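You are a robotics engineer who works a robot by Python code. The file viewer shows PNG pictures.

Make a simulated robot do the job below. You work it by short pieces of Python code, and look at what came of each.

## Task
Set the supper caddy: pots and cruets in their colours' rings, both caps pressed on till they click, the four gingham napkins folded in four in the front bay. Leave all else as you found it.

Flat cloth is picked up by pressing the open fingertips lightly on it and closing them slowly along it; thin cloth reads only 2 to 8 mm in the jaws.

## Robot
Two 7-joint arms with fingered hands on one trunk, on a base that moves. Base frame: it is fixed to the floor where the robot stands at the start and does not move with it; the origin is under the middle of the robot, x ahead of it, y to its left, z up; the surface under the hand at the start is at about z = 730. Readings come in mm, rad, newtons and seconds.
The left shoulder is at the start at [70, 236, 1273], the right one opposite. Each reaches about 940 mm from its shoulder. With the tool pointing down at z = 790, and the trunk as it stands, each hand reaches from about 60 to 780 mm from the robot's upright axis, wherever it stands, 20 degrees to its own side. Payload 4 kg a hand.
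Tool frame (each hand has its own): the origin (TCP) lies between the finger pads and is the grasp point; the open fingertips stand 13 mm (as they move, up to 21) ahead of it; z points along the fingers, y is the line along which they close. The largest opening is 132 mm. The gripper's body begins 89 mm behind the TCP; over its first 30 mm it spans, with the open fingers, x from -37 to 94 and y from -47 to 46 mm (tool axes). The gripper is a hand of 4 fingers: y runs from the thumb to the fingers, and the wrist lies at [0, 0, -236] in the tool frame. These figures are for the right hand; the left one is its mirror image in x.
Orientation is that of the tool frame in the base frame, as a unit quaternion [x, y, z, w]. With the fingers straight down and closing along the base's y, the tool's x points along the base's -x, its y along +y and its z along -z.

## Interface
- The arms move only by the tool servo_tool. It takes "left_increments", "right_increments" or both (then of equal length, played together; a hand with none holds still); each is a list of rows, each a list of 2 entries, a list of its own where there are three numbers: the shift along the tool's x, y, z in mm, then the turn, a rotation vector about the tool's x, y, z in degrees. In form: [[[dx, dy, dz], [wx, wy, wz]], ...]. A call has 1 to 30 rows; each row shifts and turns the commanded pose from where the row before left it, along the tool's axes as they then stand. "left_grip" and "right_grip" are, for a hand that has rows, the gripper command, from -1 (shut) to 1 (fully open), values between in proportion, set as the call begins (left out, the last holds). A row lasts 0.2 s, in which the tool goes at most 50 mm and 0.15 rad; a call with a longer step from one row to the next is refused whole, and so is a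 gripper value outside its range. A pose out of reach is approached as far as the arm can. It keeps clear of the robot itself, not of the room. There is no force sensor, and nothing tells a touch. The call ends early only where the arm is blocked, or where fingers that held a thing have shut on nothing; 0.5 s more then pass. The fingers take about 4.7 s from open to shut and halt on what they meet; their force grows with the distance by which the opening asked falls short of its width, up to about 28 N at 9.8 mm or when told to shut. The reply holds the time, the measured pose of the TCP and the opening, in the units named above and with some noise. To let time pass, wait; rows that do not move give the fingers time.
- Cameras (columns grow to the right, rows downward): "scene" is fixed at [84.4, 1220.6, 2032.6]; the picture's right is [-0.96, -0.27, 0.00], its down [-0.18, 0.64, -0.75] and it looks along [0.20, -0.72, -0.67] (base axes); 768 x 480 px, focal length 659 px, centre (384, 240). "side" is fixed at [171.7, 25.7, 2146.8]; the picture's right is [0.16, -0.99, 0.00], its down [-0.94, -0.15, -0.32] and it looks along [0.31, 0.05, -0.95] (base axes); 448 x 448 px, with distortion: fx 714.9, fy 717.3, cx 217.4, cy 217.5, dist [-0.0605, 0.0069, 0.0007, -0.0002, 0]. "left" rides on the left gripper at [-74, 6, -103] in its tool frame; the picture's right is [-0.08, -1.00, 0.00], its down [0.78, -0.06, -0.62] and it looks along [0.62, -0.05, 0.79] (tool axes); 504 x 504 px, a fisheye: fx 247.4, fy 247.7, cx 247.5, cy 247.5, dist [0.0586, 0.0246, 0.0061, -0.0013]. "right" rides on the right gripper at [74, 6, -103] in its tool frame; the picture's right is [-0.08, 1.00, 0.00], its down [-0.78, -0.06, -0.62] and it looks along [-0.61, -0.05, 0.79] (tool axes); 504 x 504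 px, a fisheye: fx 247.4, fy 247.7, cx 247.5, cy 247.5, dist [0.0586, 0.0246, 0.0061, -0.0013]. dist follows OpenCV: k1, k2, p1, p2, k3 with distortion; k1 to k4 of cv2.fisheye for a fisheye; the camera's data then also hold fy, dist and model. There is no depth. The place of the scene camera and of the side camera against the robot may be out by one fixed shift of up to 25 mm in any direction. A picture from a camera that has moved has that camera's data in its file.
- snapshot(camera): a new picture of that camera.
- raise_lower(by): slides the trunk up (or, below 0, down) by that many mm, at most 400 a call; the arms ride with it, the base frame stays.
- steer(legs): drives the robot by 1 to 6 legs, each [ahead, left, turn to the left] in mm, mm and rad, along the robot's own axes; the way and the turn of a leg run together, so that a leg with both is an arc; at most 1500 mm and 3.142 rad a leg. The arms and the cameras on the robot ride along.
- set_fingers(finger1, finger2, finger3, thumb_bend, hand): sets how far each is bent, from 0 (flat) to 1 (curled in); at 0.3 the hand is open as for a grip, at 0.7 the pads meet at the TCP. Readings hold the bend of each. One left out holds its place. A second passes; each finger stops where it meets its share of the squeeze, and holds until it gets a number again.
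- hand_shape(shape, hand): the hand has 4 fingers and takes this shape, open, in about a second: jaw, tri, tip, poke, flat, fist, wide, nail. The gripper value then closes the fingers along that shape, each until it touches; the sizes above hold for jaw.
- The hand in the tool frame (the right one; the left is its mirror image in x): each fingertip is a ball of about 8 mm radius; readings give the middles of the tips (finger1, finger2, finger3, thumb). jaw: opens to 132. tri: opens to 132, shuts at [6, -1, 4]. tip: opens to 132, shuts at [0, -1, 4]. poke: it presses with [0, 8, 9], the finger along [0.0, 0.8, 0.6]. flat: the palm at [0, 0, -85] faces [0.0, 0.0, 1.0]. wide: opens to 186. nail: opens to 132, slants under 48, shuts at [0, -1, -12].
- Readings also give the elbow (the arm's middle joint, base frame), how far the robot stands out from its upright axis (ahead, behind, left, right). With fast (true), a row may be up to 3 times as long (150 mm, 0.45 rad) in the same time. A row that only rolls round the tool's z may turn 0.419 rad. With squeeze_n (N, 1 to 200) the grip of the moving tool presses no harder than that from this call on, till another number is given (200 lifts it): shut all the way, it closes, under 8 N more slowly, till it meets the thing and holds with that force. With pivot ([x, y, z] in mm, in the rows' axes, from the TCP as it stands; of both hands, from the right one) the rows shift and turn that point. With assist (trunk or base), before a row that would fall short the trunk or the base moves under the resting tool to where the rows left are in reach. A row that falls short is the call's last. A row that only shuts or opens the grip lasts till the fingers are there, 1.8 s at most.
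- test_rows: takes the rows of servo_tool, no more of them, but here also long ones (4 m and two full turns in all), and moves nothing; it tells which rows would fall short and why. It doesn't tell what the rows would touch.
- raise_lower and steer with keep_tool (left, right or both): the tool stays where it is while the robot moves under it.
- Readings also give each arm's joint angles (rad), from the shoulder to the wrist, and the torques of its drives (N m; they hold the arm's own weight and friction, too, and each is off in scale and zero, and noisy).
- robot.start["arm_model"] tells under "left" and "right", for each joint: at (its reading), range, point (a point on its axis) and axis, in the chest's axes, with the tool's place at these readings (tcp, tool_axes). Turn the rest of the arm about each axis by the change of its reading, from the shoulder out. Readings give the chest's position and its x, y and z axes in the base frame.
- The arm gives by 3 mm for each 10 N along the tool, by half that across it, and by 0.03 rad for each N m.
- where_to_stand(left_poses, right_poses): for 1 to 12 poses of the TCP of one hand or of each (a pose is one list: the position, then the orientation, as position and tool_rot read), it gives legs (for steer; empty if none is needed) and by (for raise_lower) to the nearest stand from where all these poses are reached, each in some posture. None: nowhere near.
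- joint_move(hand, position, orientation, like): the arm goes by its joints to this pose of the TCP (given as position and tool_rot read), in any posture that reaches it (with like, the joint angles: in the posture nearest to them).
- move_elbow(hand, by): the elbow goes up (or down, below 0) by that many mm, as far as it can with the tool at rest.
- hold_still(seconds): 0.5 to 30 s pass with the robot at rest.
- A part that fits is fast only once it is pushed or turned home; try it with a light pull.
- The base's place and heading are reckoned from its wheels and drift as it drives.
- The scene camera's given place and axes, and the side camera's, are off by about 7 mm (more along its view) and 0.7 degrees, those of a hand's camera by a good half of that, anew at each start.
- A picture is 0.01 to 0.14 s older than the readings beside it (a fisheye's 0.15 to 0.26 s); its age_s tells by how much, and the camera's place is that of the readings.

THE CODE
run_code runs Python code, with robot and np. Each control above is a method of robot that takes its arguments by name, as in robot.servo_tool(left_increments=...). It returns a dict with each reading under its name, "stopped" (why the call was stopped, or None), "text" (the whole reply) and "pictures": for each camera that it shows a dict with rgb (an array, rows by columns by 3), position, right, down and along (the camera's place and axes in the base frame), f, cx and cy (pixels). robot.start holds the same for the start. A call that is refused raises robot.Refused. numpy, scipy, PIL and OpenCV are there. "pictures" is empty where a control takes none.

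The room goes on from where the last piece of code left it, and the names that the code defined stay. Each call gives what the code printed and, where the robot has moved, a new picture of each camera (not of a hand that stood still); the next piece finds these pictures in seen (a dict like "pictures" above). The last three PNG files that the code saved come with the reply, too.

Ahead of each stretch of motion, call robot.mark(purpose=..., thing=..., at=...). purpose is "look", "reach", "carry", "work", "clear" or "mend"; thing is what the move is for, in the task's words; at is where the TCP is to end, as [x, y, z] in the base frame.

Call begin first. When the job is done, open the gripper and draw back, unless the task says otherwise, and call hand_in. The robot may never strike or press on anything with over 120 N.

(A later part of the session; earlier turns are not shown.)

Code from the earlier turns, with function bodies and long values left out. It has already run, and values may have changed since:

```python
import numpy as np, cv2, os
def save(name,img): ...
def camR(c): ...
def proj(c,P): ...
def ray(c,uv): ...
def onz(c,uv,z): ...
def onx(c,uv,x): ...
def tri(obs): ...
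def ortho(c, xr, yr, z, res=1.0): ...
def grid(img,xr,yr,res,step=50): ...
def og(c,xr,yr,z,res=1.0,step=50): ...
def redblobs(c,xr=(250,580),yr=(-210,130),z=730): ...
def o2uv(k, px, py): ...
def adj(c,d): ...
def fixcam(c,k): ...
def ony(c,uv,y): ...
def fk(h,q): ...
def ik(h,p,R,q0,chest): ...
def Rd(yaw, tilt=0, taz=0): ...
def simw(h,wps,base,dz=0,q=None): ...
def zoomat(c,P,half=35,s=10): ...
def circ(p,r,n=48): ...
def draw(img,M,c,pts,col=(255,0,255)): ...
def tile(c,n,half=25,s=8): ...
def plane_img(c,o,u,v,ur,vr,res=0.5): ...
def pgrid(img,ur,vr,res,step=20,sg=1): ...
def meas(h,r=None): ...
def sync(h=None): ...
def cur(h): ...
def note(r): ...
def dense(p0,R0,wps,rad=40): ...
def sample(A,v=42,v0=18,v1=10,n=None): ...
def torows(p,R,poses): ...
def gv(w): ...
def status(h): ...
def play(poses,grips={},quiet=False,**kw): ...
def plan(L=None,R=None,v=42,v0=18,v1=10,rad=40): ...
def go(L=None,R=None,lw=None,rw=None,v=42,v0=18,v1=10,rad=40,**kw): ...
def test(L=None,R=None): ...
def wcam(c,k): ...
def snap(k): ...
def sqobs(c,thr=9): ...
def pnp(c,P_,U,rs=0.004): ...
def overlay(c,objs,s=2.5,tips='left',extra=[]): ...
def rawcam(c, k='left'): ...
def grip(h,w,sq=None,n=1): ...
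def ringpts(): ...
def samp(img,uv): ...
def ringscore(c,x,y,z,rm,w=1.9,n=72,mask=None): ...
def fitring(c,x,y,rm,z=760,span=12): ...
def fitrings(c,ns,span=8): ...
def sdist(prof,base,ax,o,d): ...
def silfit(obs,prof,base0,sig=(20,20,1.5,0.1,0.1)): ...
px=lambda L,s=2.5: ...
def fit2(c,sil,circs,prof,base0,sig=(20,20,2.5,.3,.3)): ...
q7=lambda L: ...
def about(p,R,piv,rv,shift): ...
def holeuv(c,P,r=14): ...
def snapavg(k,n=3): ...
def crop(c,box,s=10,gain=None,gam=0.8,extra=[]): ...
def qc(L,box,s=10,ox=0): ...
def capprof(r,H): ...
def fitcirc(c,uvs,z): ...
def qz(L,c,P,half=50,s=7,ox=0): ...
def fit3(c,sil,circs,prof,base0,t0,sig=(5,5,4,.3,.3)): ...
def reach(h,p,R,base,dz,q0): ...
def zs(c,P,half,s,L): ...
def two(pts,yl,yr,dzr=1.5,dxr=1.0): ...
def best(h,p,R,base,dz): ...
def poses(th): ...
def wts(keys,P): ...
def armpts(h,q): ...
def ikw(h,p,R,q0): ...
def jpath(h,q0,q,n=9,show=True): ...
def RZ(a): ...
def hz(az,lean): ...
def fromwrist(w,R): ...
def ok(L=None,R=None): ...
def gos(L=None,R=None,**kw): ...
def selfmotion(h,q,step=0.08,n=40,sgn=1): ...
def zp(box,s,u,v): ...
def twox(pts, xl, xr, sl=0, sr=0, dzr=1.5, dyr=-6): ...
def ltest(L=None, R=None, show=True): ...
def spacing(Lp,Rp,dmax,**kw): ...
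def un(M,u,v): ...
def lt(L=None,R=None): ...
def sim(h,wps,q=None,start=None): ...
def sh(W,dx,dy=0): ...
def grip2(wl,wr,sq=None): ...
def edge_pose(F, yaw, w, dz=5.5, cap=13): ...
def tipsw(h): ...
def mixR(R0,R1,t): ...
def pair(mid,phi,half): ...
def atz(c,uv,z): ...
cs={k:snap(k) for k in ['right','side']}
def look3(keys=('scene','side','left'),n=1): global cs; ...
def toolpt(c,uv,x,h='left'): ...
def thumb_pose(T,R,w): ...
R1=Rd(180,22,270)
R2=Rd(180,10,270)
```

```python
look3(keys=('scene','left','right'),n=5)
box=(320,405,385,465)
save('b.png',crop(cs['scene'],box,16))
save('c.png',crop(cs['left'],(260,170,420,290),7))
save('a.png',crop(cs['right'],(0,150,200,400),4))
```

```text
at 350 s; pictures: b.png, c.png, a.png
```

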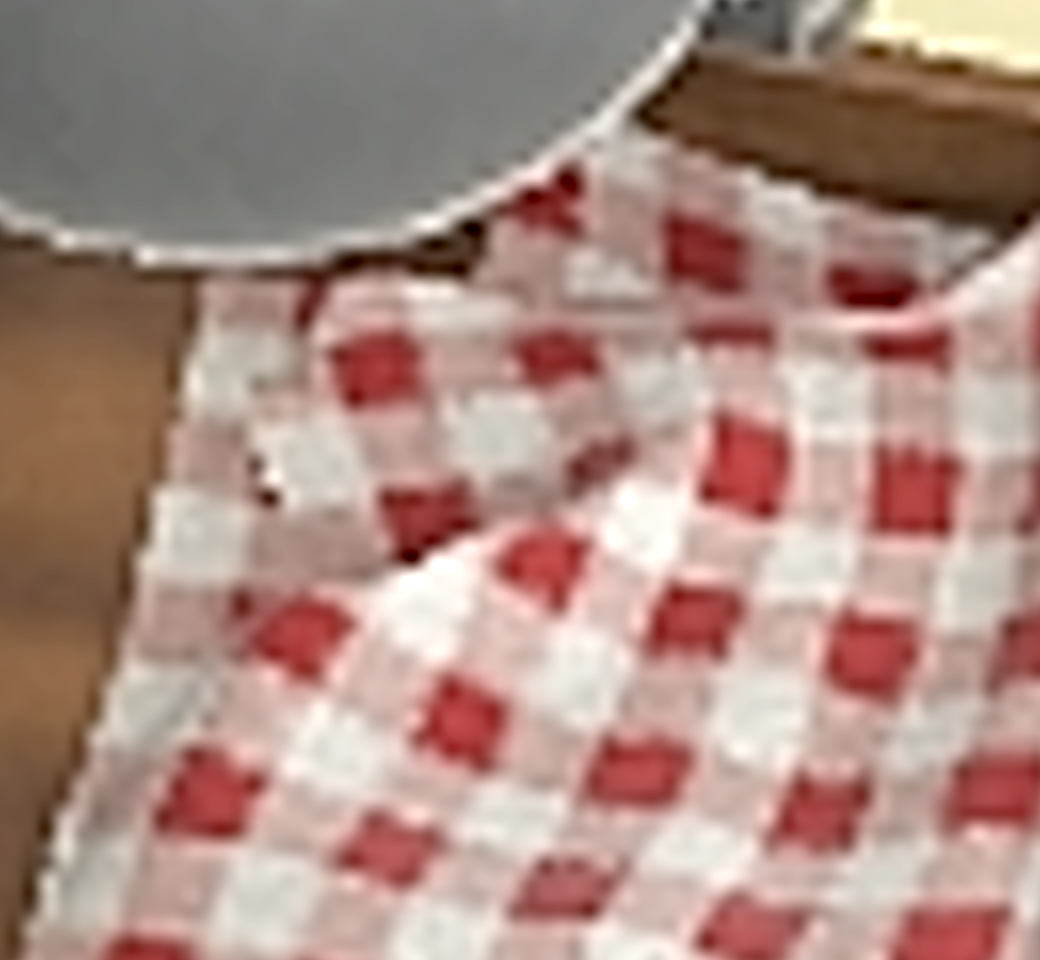

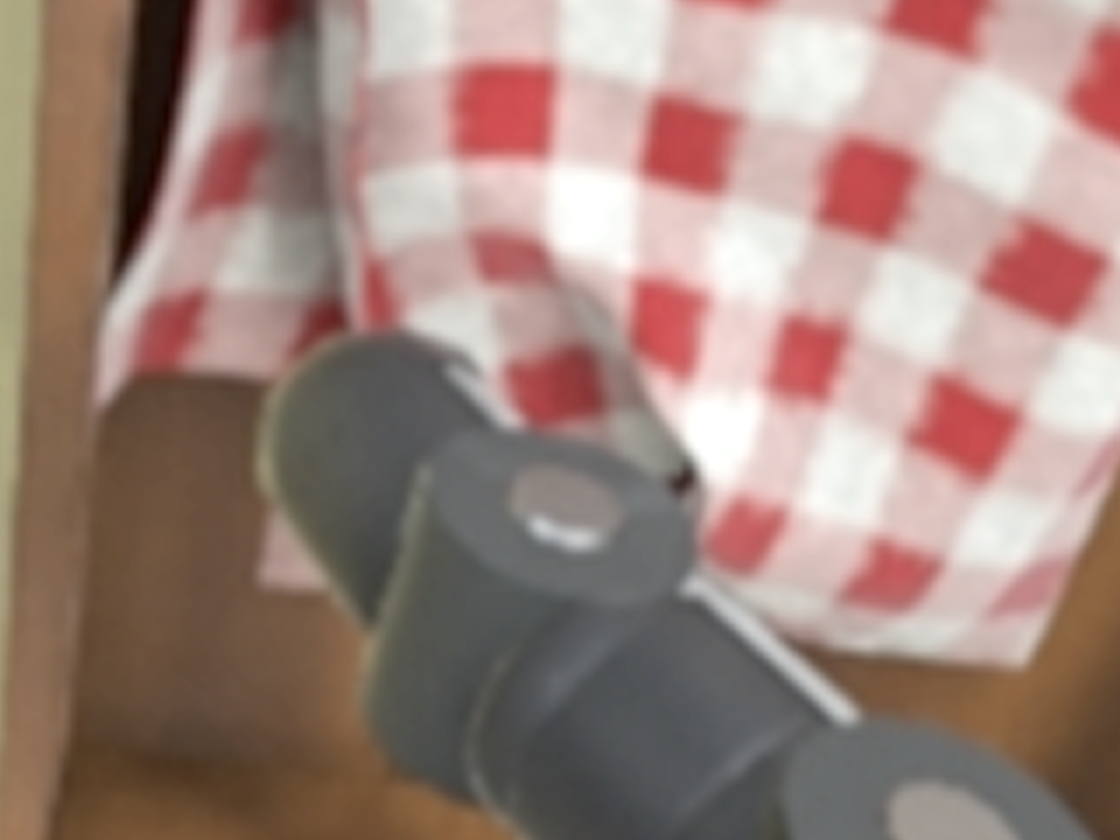

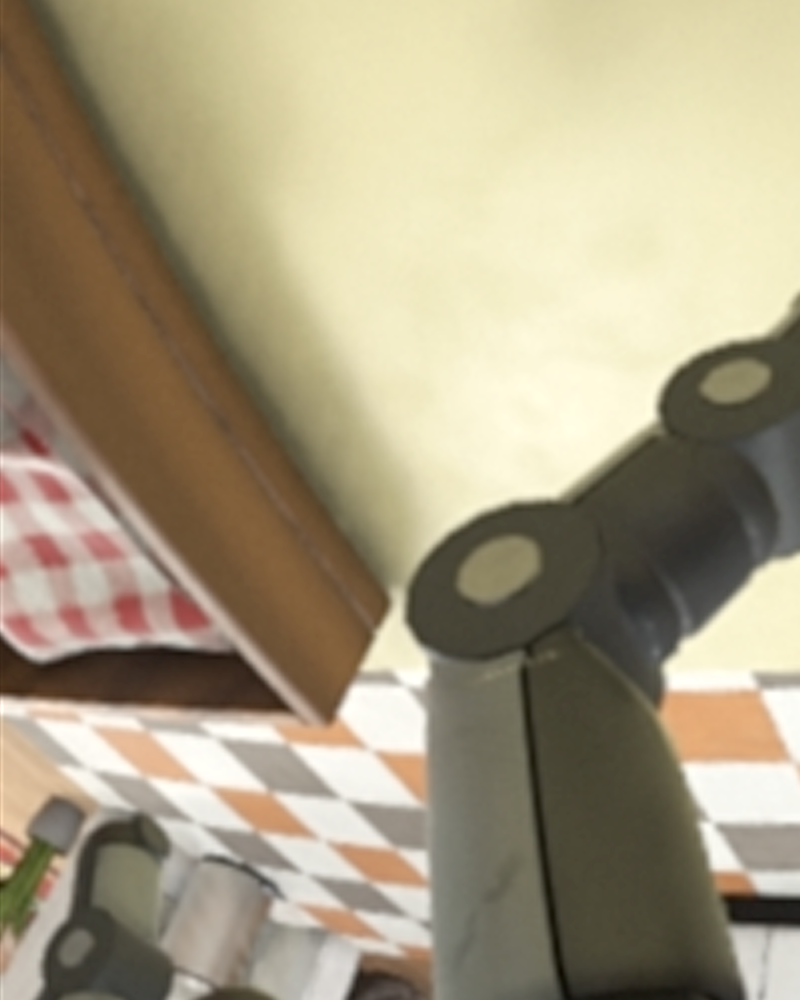

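```python
look3(keys=('scene','side'),n=5)
def railx(y): return 763+(748-763)*(y+217)/(365+217) if y<365 else 748
ims=[]
for k in ('side','scene'):
    u=np.array([(748-763)/582.,1,0]); 
    im=plane_img(cs[k],(763-7-0.0258*217,0,0),-u,(0,0,1),(-640,240),(860,1050),0.6)
    ims.append(pgrid(im,(-640,240),(860,1050),0.6,40,-1))
save('a.png',np.vstack(ims))
save('b.png',crop(cs['scene'],(120,130,320,400),4.5))
save('c.png',crop(cs['side'],(0,50,440,170),3.5))
```

```text
at 350 s; pictures: a.png, b.png, c.png
```

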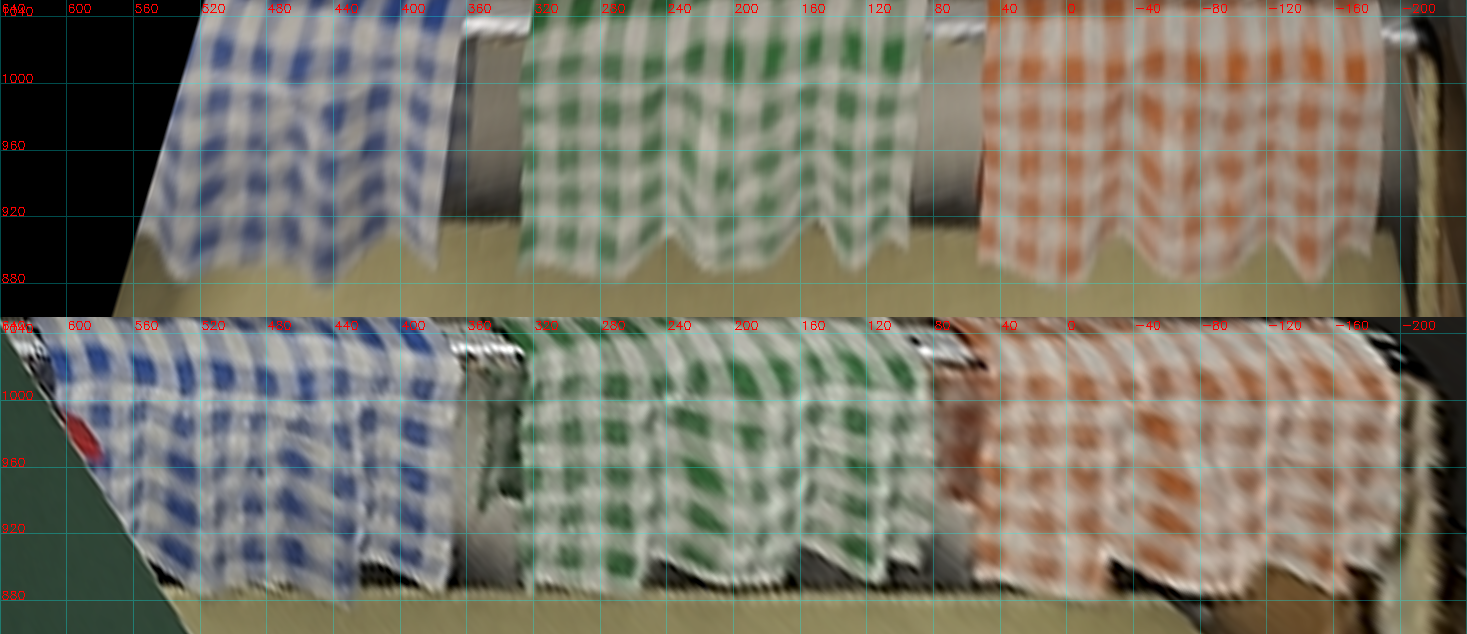

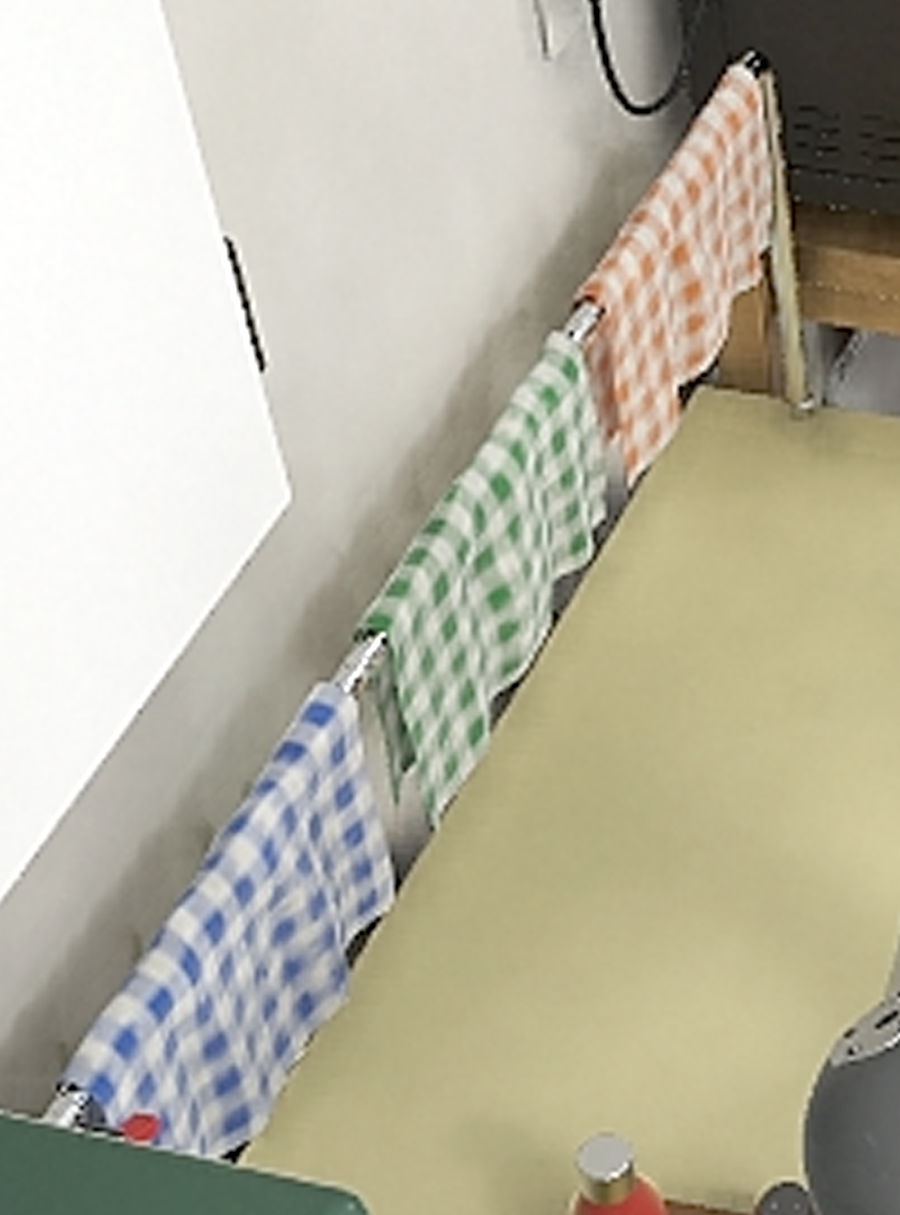

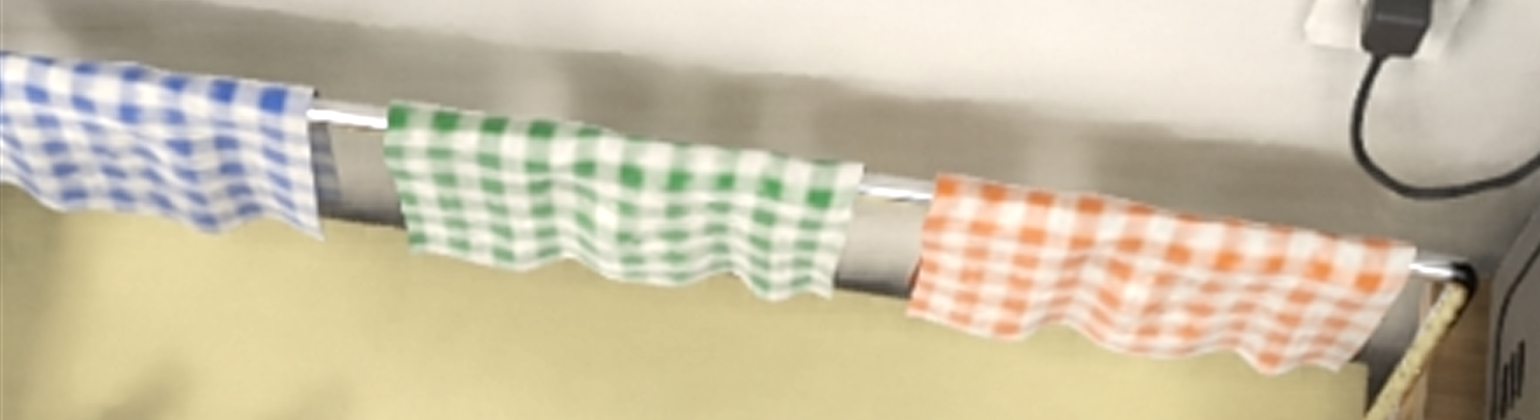

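```python
Rg=Rd(90,42,0); zg=Rg[:,2]; print(zg)
def railp(y): return np.array([railx(y),y,1017.])
yl,yr=293,111
preL=railp(yl)-60*zg; preR=railp(yr)-60*zg
print(preL,preR)
Lw=[((430,370,930),mixR(cur('left')[1],Rg,0.35)),(railp(yl)-130*zg+[-20,0,-25],Rg),(preL,Rg)]
Rw=[((470,165,920),mixR(cur('right')[1],Rg,0.35)),(railp(yr)-130*zg+[-20,0,-25],Rg),(preR,Rg)]
def after(y,y2,dz=0):
    return [(railp(y),Rg),((700,y,1110),Rg),((600,(y+y2)/2,1090),Rd(90,30,0)),((520,y2,880),Rd(90,15,0)),((400,y2,800),Rd(90,8,0)),((305,y2,750),Rd(90,0,0))]
print('L'); sim('left',Lw+after(yl,313)); print('R'); sim('right',Rw+after(yr,131))
print(ltest(Lw+after(yl,313),Rw+after(yr,131)))
```

```text
[ 0.7  0.  -0.7]
[ 709.7  293.  1061.6] [ 714.4  111.  1061.6]
L
[430, 370, 930] err 0 [1.59, 0.66, -2.05, 2.25, -1.21, -0.48, 1.01] elb [388, 624, 1345] wr [401, 365, 1237]
[643, 293, 1089] err 0 [1.88, 0.43, -2.01, 1.98, -1.13, -0.59, -0.07] elb [412, 552, 1443] wr [473, 296, 1342]
[710, 293, 1062] err 0 [1.81, 0.39, -2.05, 1.73, -0.95, -0.54, -0.3] elb [422, 540, 1419] wr [535, 305, 1313]
[750, 293, 1017] err 0 [1.72, 0.33, -2.1, 1.53, -0.81, -0.52, -0.43] elb [432, 522, 1389] wr [572, 309, 1267]
[700, 293, 1110] err 0 [1.9, 0.41, -2.01, 1.79, -1.05, -0.48, -0.24] elb [412, 546, 1450] wr [522, 302, 1361]
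[600, 303, 1090] err 0 [1.94, 0.47, -1.98, 2.02, -1.19, -0.32, -0.06] elb [402, 565, 1459] wr [466, 304, 1372]
[520, 313, 880] err 0 [1.57, 0.42, -2.15, 1.87, -0.97, -0.42, -0.18] elb [424, 552, 1337] wr [471, 319, 1186]
[400, 313, 800] err 0 [1.38, 0.39, -2.23, 1.95, -0.91, -0.56, -0.1] elb [417, 544, 1272] wr [399, 317, 1106]
[305, 313, 750] err 0 [1.22, 0.36, -2.29, 1.94, -0.86, -0.58, -0.09] elb [403, 535, 1222] wr [348, 317, 1052]
R
[470, 165, 920] err 0 [1.58, 0.36, -2.04, 2.03, -1.0, -0.44, -1.03] elb [434, -133, 1344] wr [428, 122, 1224]
[648, 111, 1089] err 0 [1.77, 0.45, -1.87, 1.94, -1.24, -0.63, -0.11] elb [420, -161, 1410] wr [481, 106, 1342]
[714, 111, 1062] err 0 [1.71, 0.41, -1.91, 1.69, -1.04, -0.6, -0.36] elb [427, -150, 1390] wr [543, 95, 1313]
[755, 111, 1017] err 0 [1.63, 0.36, -1.96, 1.49, -0.87, -0.57, -0.51] elb [434, -131, 1363] wr [579, 90, 1266]
[700, 111, 1110] err 0 [1.8, 0.43, -1.87, 1.77, -1.15, -0.54, -0.28] elb [420, -155, 1421] wr [526, 100, 1362]
[600, 121, 1090] err 0 [1.82, 0.42, -1.82, 1.97, -1.33, -0.37, -0.04] elb [419, -152, 1429] wr [469, 120, 1372]
[520, 131, 880] err 0 [1.46, 0.34, -2.0, 1.8, -1.1, -0.45, -0.14] elb [432, -126, 1306] wr [473, 126, 1185]
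[400, 131, 800] err 0 [1.28, 0.31, -2.09, 1.88, -1.06, -0.58, -0.04] elb [419, -117, 1242] wr [400, 129, 1105]
[305, 131, 750] err 0 [1.13, 0.28, -2.15, 1.87, -1.0, -0.6, -0.03] elb [400, -108, 1194] wr [349, 130, 1051]
every row is in reach
True
at 350 s; pictures: scene, side
```

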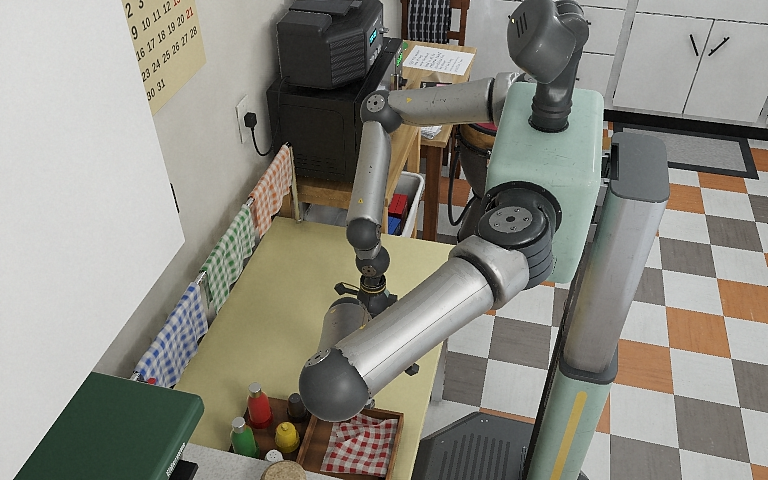

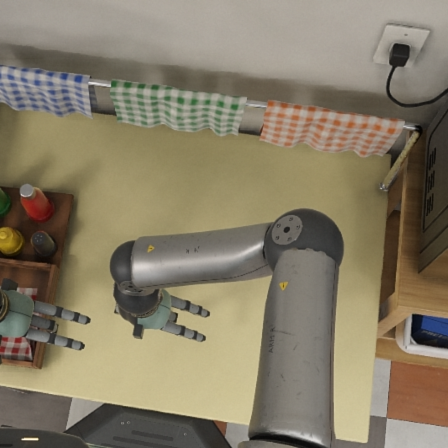

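```python
import io,contextlib
for lean in (20,26,32):
    Rg=Rd(90,lean,0); zg=Rg[:,2]
    for nm,(a,b) in {'green':(293,111),'orange':(20,-162),'blue':(573,391)}.items():
        out=[]
        for h,y in (('left',a),('right',b)):
            W=[((430,(cur(h)[0][1]+y)/2,930),mixR(cur(h)[1],Rg,0.35)),(railp(y)-110*zg,Rg),(railp(y),Rg)]
            s=io.StringIO()
            with contextlib.redirect_stdout(s): sim(h,W)
            out.append(s.getvalue().strip().split('\n')[-1])
        print(lean,nm,'\n   ',out[0],'\n   ',out[1])
```

```text
20 green 
    [750, 293, 1017] err 0 [1.75, 0.18, -2.1, 1.15, -0.99, 0.07, -0.54] elb [440, 470, 1401] wr [638, 290, 1311] 
    [755, 111, 1017] err 0 [1.67, 0.19, -1.94, 1.08, -1.09, -0.03, -0.64] elb [444, -74, 1377] wr [649, 110, 1313]
20 orange 
    [757, 20, 1017] err 35 [1.13, -0.38, -0.61, 0.57, -0.67, -1.26, -1.8] elb [394, 287, 1242] wr [626, 128, 1245] 
    [762, -162, 1017] err 0 [1.73, 0.66, -2.07, 1.13, -0.95, 0.11, -1.03] elb [388, -229, 1385] wr [650, -154, 1311]
20 blue 
    [748, 573, 1017] err 0 [1.75, 0.71, -2.09, 1.18, -0.94, 0.1, -1.04] elb [375, 639, 1388] wr [637, 566, 1311] 
    [748, 391, 1017] err 40 [1.12, -0.38, -0.64, 0.6, -0.72, -1.25, -1.72] elb [392, 109, 1238] wr [619, 276, 1245]
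26 green 
    [750, 293, 1017] err 0 [1.75, 0.24, -2.08, 1.28, -0.95, -0.1, -0.49] elb [438, 490, 1400] wr [619, 297, 1303] 
    [755, 111, 1017] err 0 [1.66, 0.25, -1.93, 1.23, -1.04, -0.18, -0.58] elb [441, -96, 1375] wr [628, 103, 1304]
26 orange 
    [757, 20, 1017] err 19 [1.11, -0.38, -0.71, 0.61, -0.58, -1.24, -1.81] elb [390, 285, 1235] wr [612, 112, 1238] 
    [762, -162, 1017] err 0 [1.73, 0.75, -2.07, 1.27, -0.85, -0.02, -1.0] elb [370, -254, 1383] wr [624, -163, 1300]
26 blue 
    [748, 573, 1017] err 0 [1.74, 0.8, -2.06, 1.32, -0.85, -0.03, -1.02] elb [356, 664, 1383] wr [611, 575, 1300] 
    [748, 391, 1017] err 25 [1.09, -0.38, -0.74, 0.64, -0.61, -1.25, -1.75] elb [388, 111, 1230] wr [604, 292, 1238]
32 green 
    [750, 293, 1017] err 0 [1.74, 0.29, -2.08, 1.39, -0.9, -0.26, -0.46] elb [435, 505, 1397] wr [600, 302, 1291] 
    [755, 111, 1017] err 0 [1.66, 0.3, -1.94, 1.34, -0.98, -0.33, -0.54] elb [438, -112, 1372] wr [608, 98, 1292]
32 orange 
    [757, 20, 1017] err 5 [1.1, -0.38, -0.82, 0.63, -0.48, -1.22, -1.81] elb [387, 283, 1230] wr [599, 97, 1230] 
    [762, -162, 1017] err 0 [1.72, 0.82, -2.07, 1.39, -0.75, -0.14, -0.99] elb [354, -274, 1378] wr [600, -171, 1287]
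32 blue 
    [748, 573, 1017] err 0 [1.72, 0.88, -2.05, 1.43, -0.75, -0.15, -1.02] elb [339, 683, 1376] wr [587, 583, 1286] 
    [748, 391, 1017] err 11 [1.08, -0.38, -0.84, 0.67, -0.5, -1.23, -1.77] elb [385, 113, 1225] wr [590, 307, 1229]
at 350 s; pictures: none, as the robot has not moved
```

```python
Rg=Rd(90,22,0); zg=Rg[:,2]
yl,yr=293,111
preL=railp(yl)-62*zg; preR=railp(yr)-62*zg
Lw=[((440,372,950),mixR(cur('left')[1],Rg,0.35)),((660,300,1090),Rg),(preL,Rg)]
Rw=[((480,168,930),mixR(cur('right')[1],Rg,0.35)),((664,114,1090),Rg),(preR,Rg)]
robot.mark(purpose='reach',thing='green napkin',at=preL.round().tolist())
gos(L=Lw,R=Rw,lw=46,rw=46,rad=60)
look3(keys=('scene','side','left','right'),n=3)
save('a.png',np.hstack([cv2.resize(cs[k]['rgb'],None,fx=1.6,fy=1.6,interpolation=cv2.INTER_CUBIC) for k in ('left','right')]))
save('b.png',crop(cs['scene'],(290,390,420,480),8))
```

```text
left at [ 727.   293.4 1074.1] off cmd [ 0.4  0.4 -0.4] ang 0.1 w 45.6 bend [0.01, 0.56, 0.0, 0.56] q [1.85, 0.28, -2.0, 1.37, -1.1, -0.01, -0.46] elb [426.0, 511.0, 1435.0] t 354.2
right at [ 732.   111.6 1075.2] off cmd [0.7 0.6 0.7] ang 0.3 w 45.2 bend [0.01, 0.56, 0.01, 0.56] q [1.75, 0.29, -1.83, 1.31, -1.21, -0.11, -0.54] elb [432.0, -99.0, 1407.0] t 354.2
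at 354 s; pictures: scene, right, left, side, a.png, b.png
```

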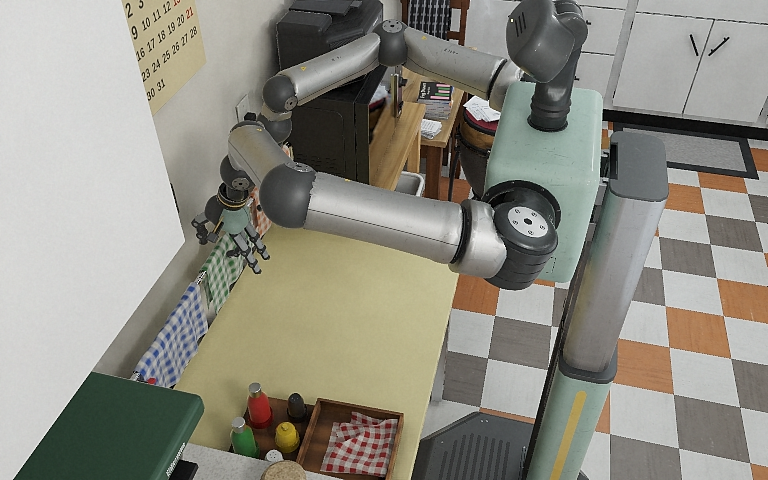

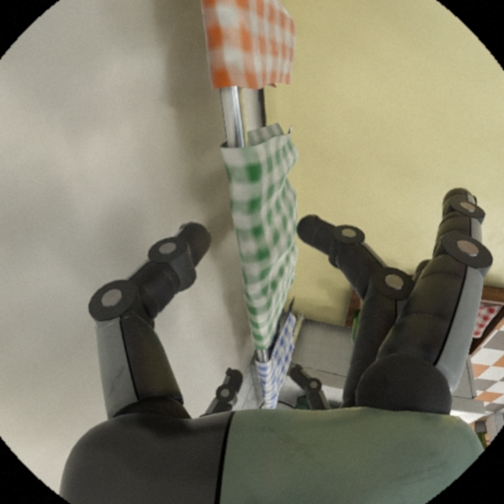

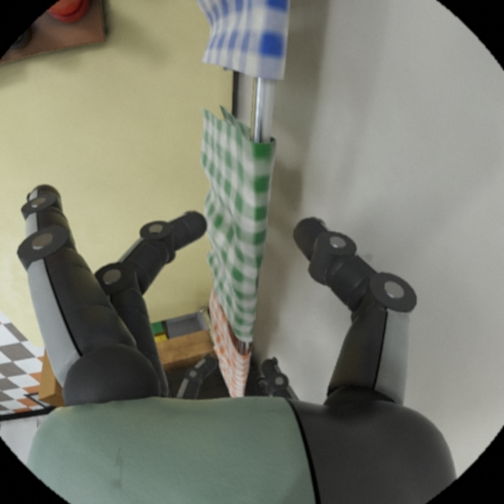

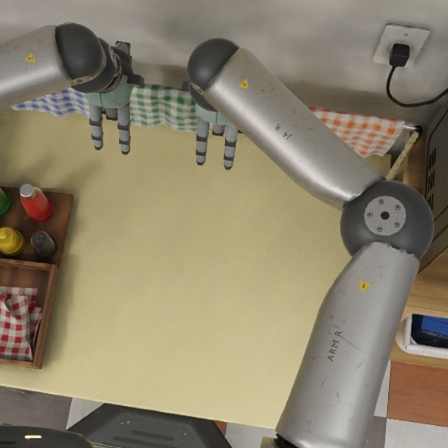

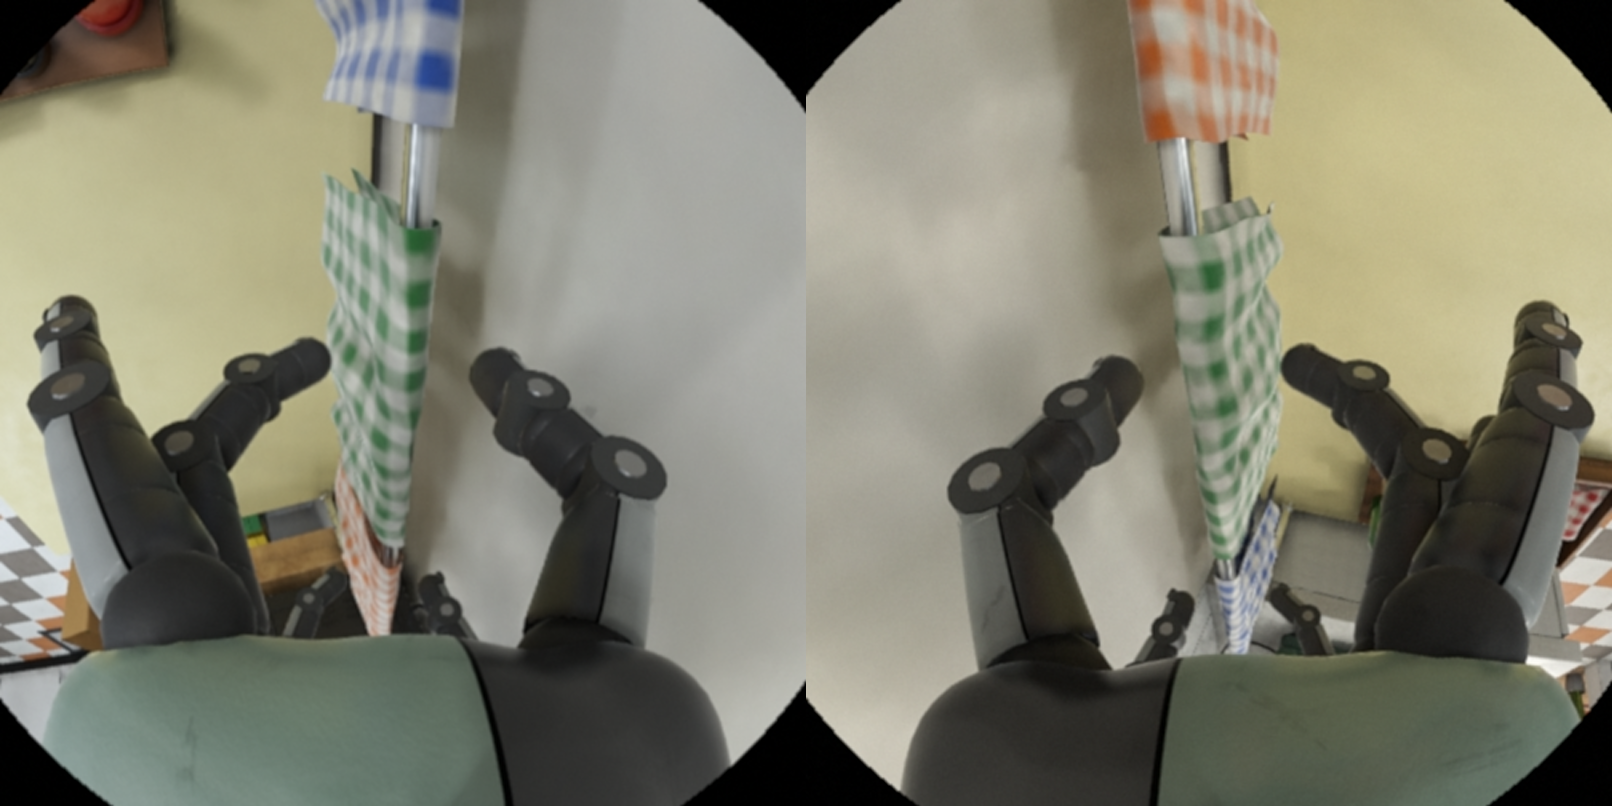

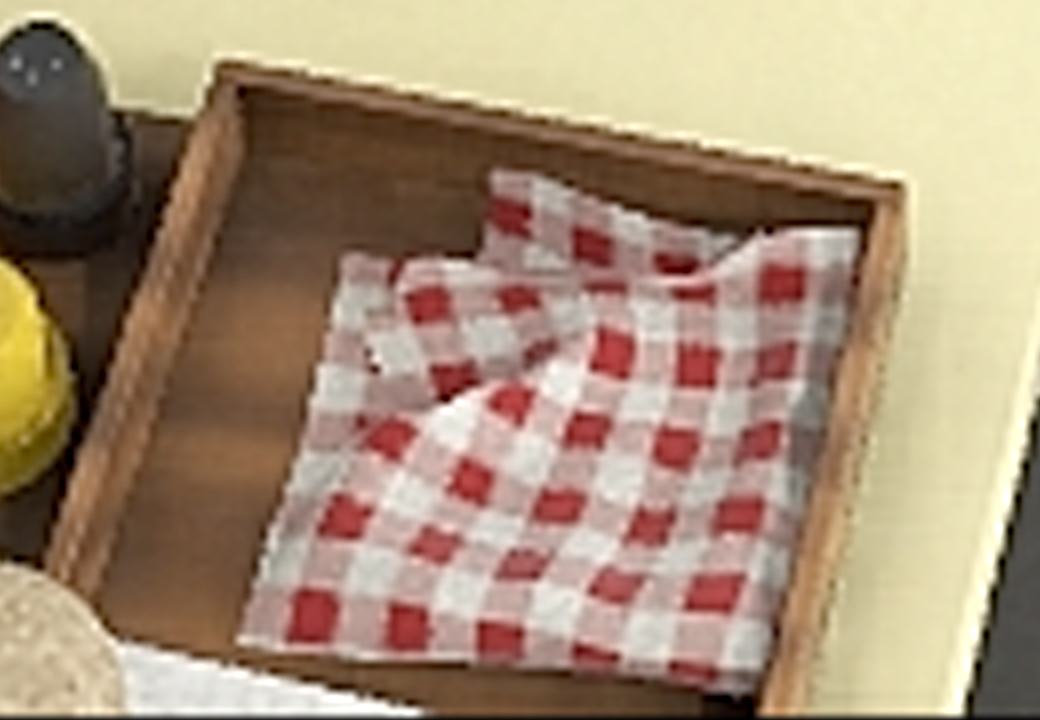

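```python
bL=(190,60,300,170); bR=(205,75,315,185)
def railline(y0,y1): return np.array([railp(y) for y in np.linspace(y0,y1,30)])
A=crop(cs['left'],bL,7,extra=[railline(280,380)]); B=crop(cs['right'],bR,7,extra=[railline(30,130)])
save('a.png',np.hstack([A,B]))
bL2=(195,290,285,380); bR2=(225,295,315,385)
A=crop(cs['left'],bL2,8,extra=[railline(30,130)]); B=crop(cs['right'],bR2,8,extra=[railline(280,380)])
save('b.png',np.hstack([A,B]))
```

```text
at 354 s; pictures: a.png, b.png
```

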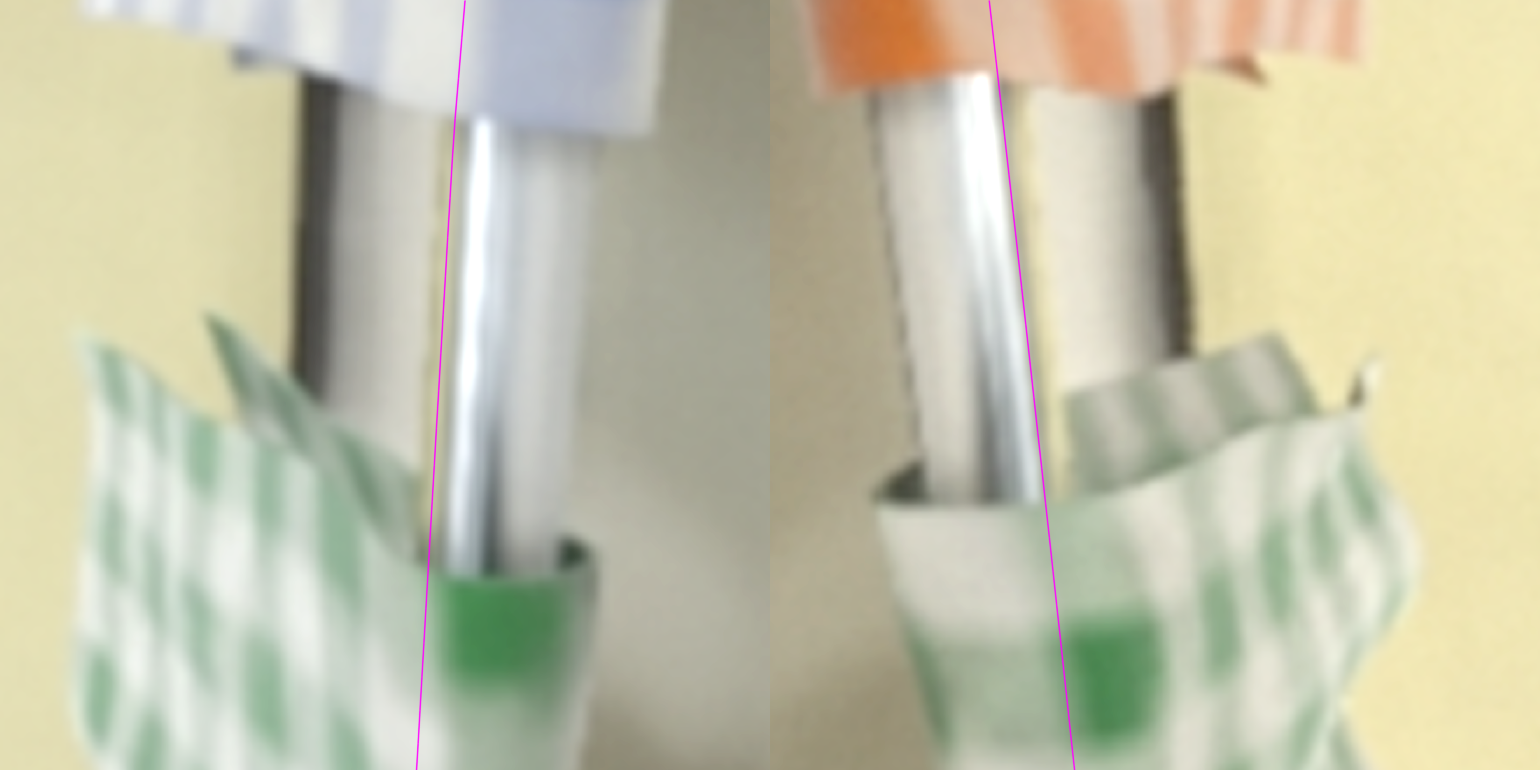

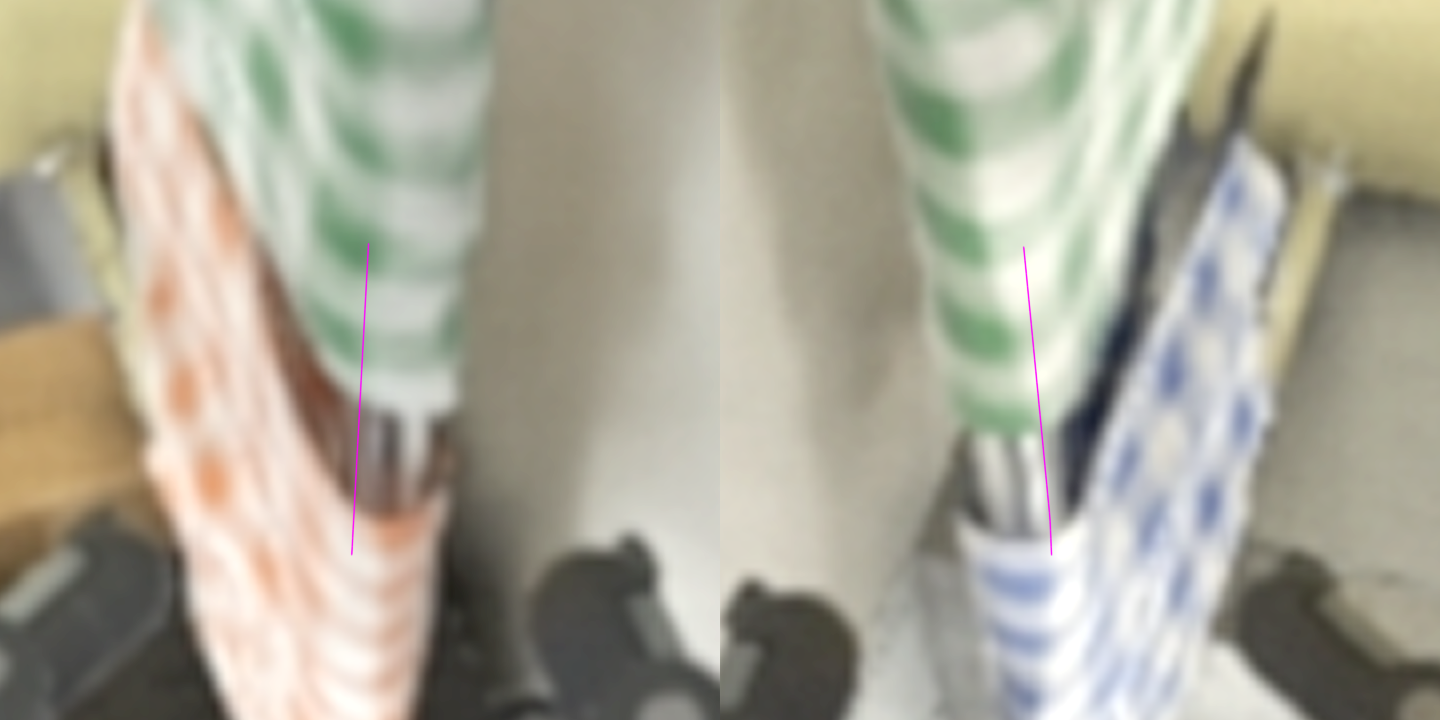

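```python
L_,R_=cs['left'],cs['right']
a=tri([(L_,zp(bL,7,492,578)),(R_,zp(bR2,8,1003-720,435))]); print('left end',a)
b=tri([(R_,zp(bR,7,995-770,503)),(L_,zp(bL2,8,398,410))]); print('right end',b)
print('blue end',tri([(L_,zp(bL,7,527,125)),(R_,zp(bR2,8,1012-720,538))]))
print('orange end',tri([(R_,zp(bR,7,950-770,75)),(L_,zp(bL2,8,388,515))]))
def aty(c,uv,y):
    d=ray(c,uv); return c['position']+d*(y-c['position'][1])/d[1]
def atx(c,uv,x):
    d=ray(c,uv); return c['position']+d*(x-c['position'][0])/d[0]
for n,c,uv in [('Lfront',L_,zp(bL,7,78,330)),('Lback',L_,zp(bL,7,207,315)),('Rfront',R_,zp(bR,7,1380-770,358)),('Rback',R_,zp(bR,7,1277-770,333))]:
    print(n,[atz(c,uv,z).round(0).tolist() for z in (880,900,920)])
print('Lfront tri',tri([(L_,zp(bL,7,78,330)),(snapavg('side',2),(408/3.5,50+252/3.5))]))
print(L_['position'],R_['position'])
```

```text
left end (array([ 752.6,  326. , 1023.7]), [np.float64(0.05092442314950918), np.float64(0.050924423149065236)])
right end (array([ 760.9,   81.6, 1018.2]), [np.float64(0.7579939619478713), np.float64(0.7579939619481032)])
blue end (array([ 752.8,  366.1, 1022.2]), [np.float64(0.3421244756858697), np.float64(0.3421244756861807)])
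orange end (array([ 762.2,   41.5, 1016.6]), [np.float64(0.9808213327890641), np.float64(0.9808213327892296)])
Lfront [[746.0, 332.0, 880.0], [741.0, 334.0, 900.0], [737.0, 336.0, 920.0]]
Lback [[767.0, 334.0, 880.0], [761.0, 336.0, 900.0], [755.0, 338.0, 920.0]]
Rfront [[754.0, 93.0, 880.0], [750.0, 89.0, 900.0], [745.0, 85.0, 920.0]]
Rback [[772.0, 89.0, 880.0], [766.0, 86.0, 900.0], [760.0, 82.0, 920.0]]
Lfront tri (array([745. , 332. , 881.6]), [np.float64(0.40671027148288164), np.float64(0.4067102714829867)])
[ 682.5  364.6 1168. ] [ 687.4   38.8 1169.1]
at 354 s; pictures: none, as the robot has not moved
```

```python
view0={k:cs[k] for k in ('left','right')}
rl=np.array([756.7,295,1015.]); rr=np.array([760.5,111,1013.5])
gL=rl-5*zg; gR=rr-5*zg
robot.mark(purpose='reach',thing='green napkin',at=gL.round().tolist())
gos(L=[(gL-30*zg,Rg),(gL,Rg)],R=[(gR-30*zg,Rg),(gR,Rg)],lw=36,rw=36,v=16,v0=10,v1=6)
look3(keys=('left','right'),n=3)
bL=(170,90,350,290); bR=(160,95,340,295)
A=crop(cs['left'],bL,4.3,extra=[np.array([rl+[-0.03*t,t,0] for t in np.linspace(-60,90,30)])]); B=crop(cs['right'],bR,4.3,extra=[np.array([rr+[-0.03*t,t,0] for t in np.linspace(-90,60,30)])])
save('a.png',np.hstack([A,B]))
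```

```text
left at [ 755.   295.3 1018.9] off cmd [ 0.2  0.3 -0.7] ang 0.1 w 35.6 bend [0.02, 0.6, 0.02, 0.59] q [1.75, 0.21, -2.07, 1.2, -0.99, -0.0, -0.53] elb [436.0, 489.0, 1400.0] t 355.7
right at [ 759.2  111.2 1018. ] off cmd [ 0.6  0.2 -0.1] ang 0.4 w 35.2 bend [0.01, 0.59, 0.0, 0.6] q [1.66, 0.23, -1.88, 1.14, -1.11, -0.12, -0.64] elb [440.0, -77.0, 1372.0] t 355.7
at 356 s; pictures: scene, right, left, side, a.png
```

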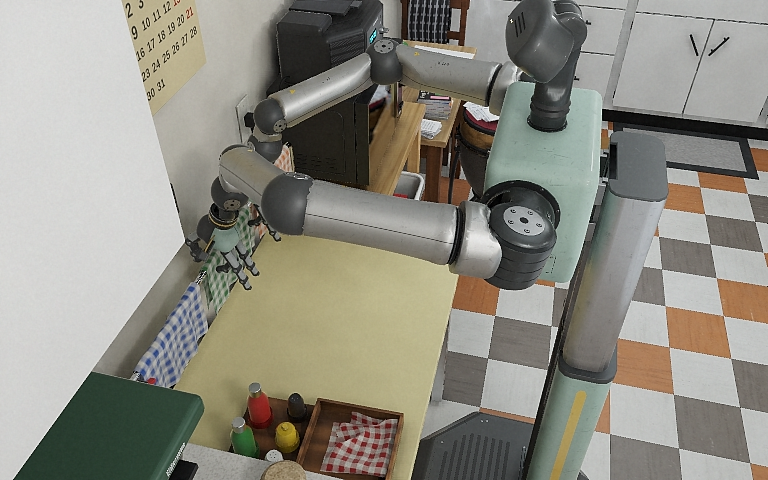

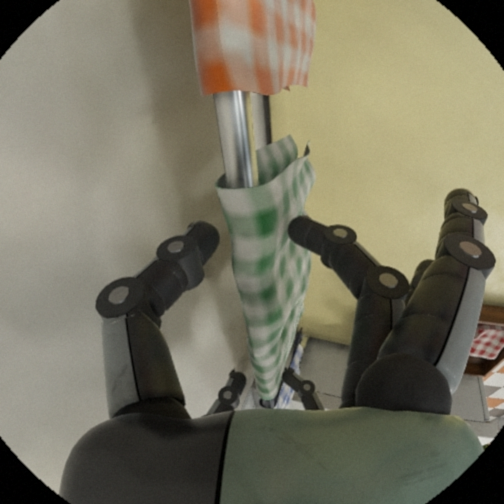

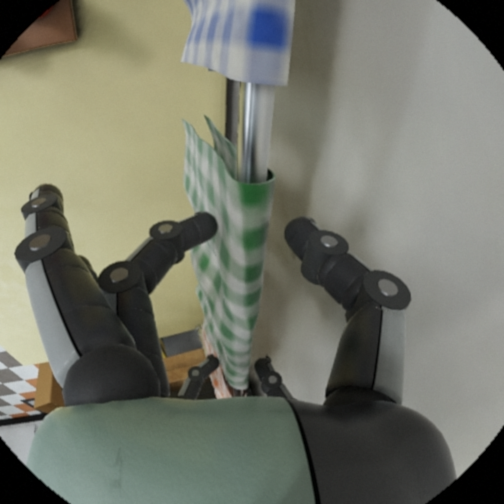

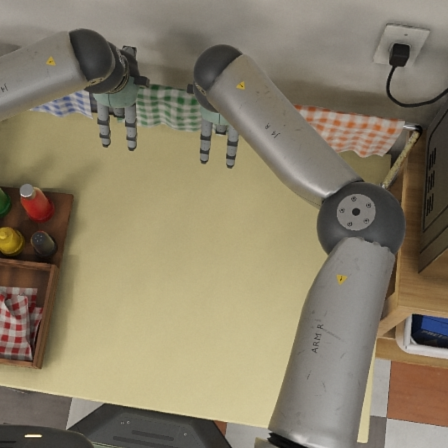

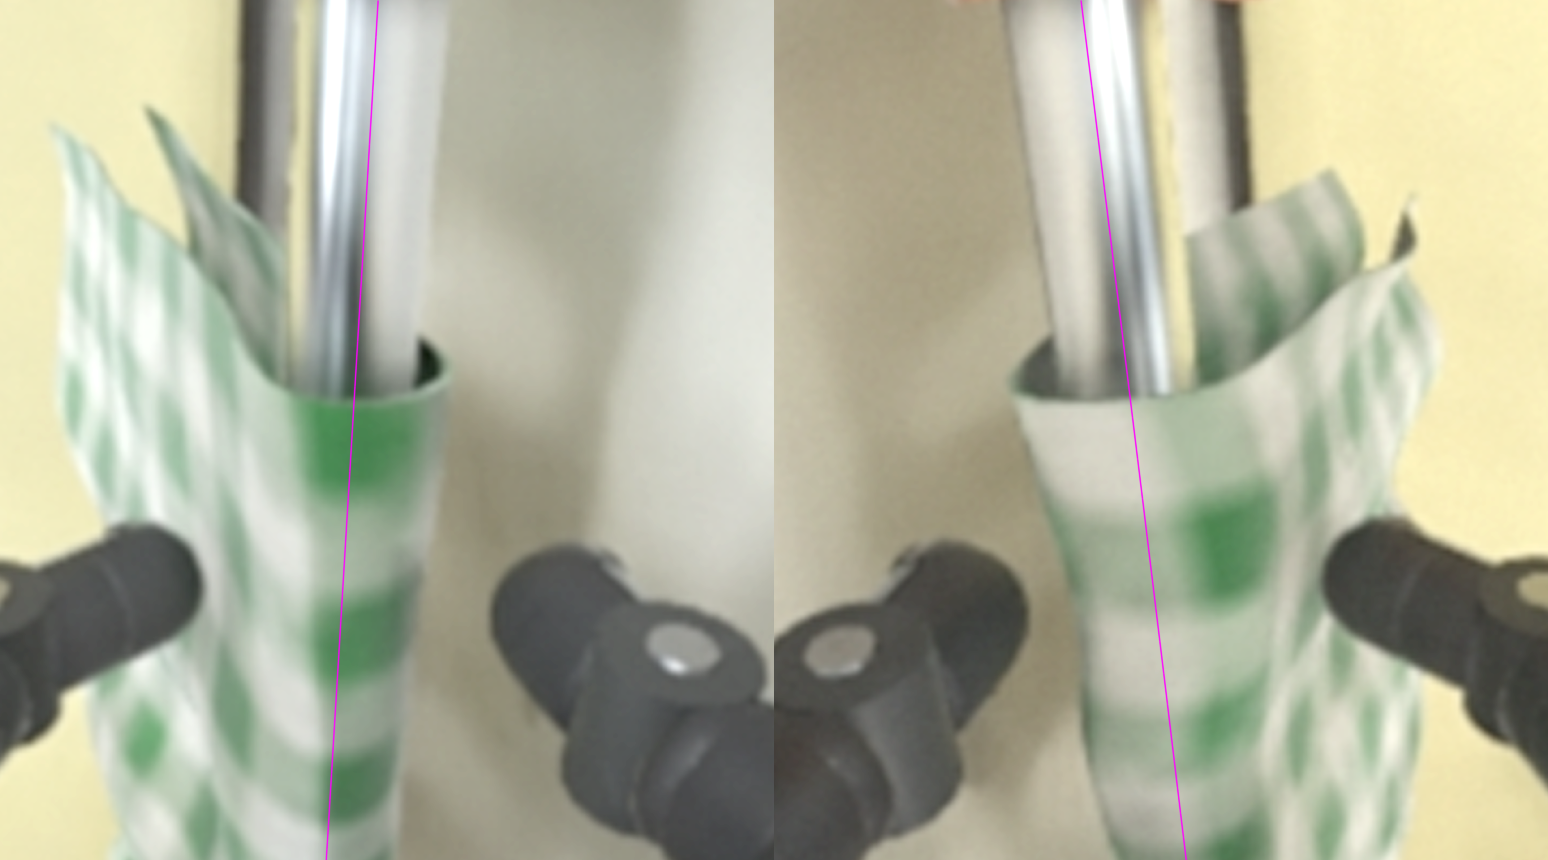

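```python
print(tri([(view0['left'],zp((190,60),7,492,577)),(cs['left'],zp(bL,4.3,354,402))]))
print(tri([(view0['right'],zp((205,75),7,995-770,503)),(cs['right'],zp(bR,4.3,1124-774,398))]))
print('blue',tri([(view0['left'],(264.5,78.2)),(cs['left'],(258,83.2))]))
for n,h,u0,b0,u1,b1 in [('Lf','left',(78,330),(190,60),(52,123),bL),('Lb','left',(207,315),(190,60),(146,104),bL),('Rf','right',(610,358),(205,75),(1414-774,196),bR),('Rb','right',(507,333),(205,75),(1332-774,170),bR)]:
    print(n,tri([(view0[h],zp(b0,7,*u0)),(cs[h],zp(b1,4.3,*u1))]))
tipsw('left');tipsw('right')
```

```text
(array([ 749.5,  327.7, 1029.5]), [np.float64(0.2208848220831634), np.float64(0.22088482208311871)])
(array([ 754.5,   78.3, 1029.4]), [np.float64(0.12640559688968803), np.float64(0.1264055968895216)])
blue (array([ 740.4,  365.7, 1046.4]), [np.float64(0.014730138139049834), np.float64(0.01473013813899869)])
Lf (array([740.8, 334. , 902.8]), [np.float64(0.19236054700865682), np.float64(0.19236054700861296)])
Lb (array([756.6, 337.9, 914.1]), [np.float64(0.5190489996604861), np.float64(0.5190489996603951)])
Rf (array([748.3,  87.9, 906.1]), [np.float64(0.01825646369638523), np.float64(0.018256463696127764)])
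Rb (array([767.1,  86.2, 895.6]), [np.float64(0.22620483386480006), np.float64(0.22620483386462617)])
tool [ 0.6 24.9  5.6] [ -0.2 -26.4   4.7] world F [ 734.   294.7 1004.4] T [ 781.3  295.5 1024.4]
tool [ 0.8 25.5  4.4] [  0.2 -27.8   4.1] world F [ 737.2  110.3 1004.3] T [ 786.5  111.  1024.7]
at 356 s; pictures: none, as the robot has not moved
```

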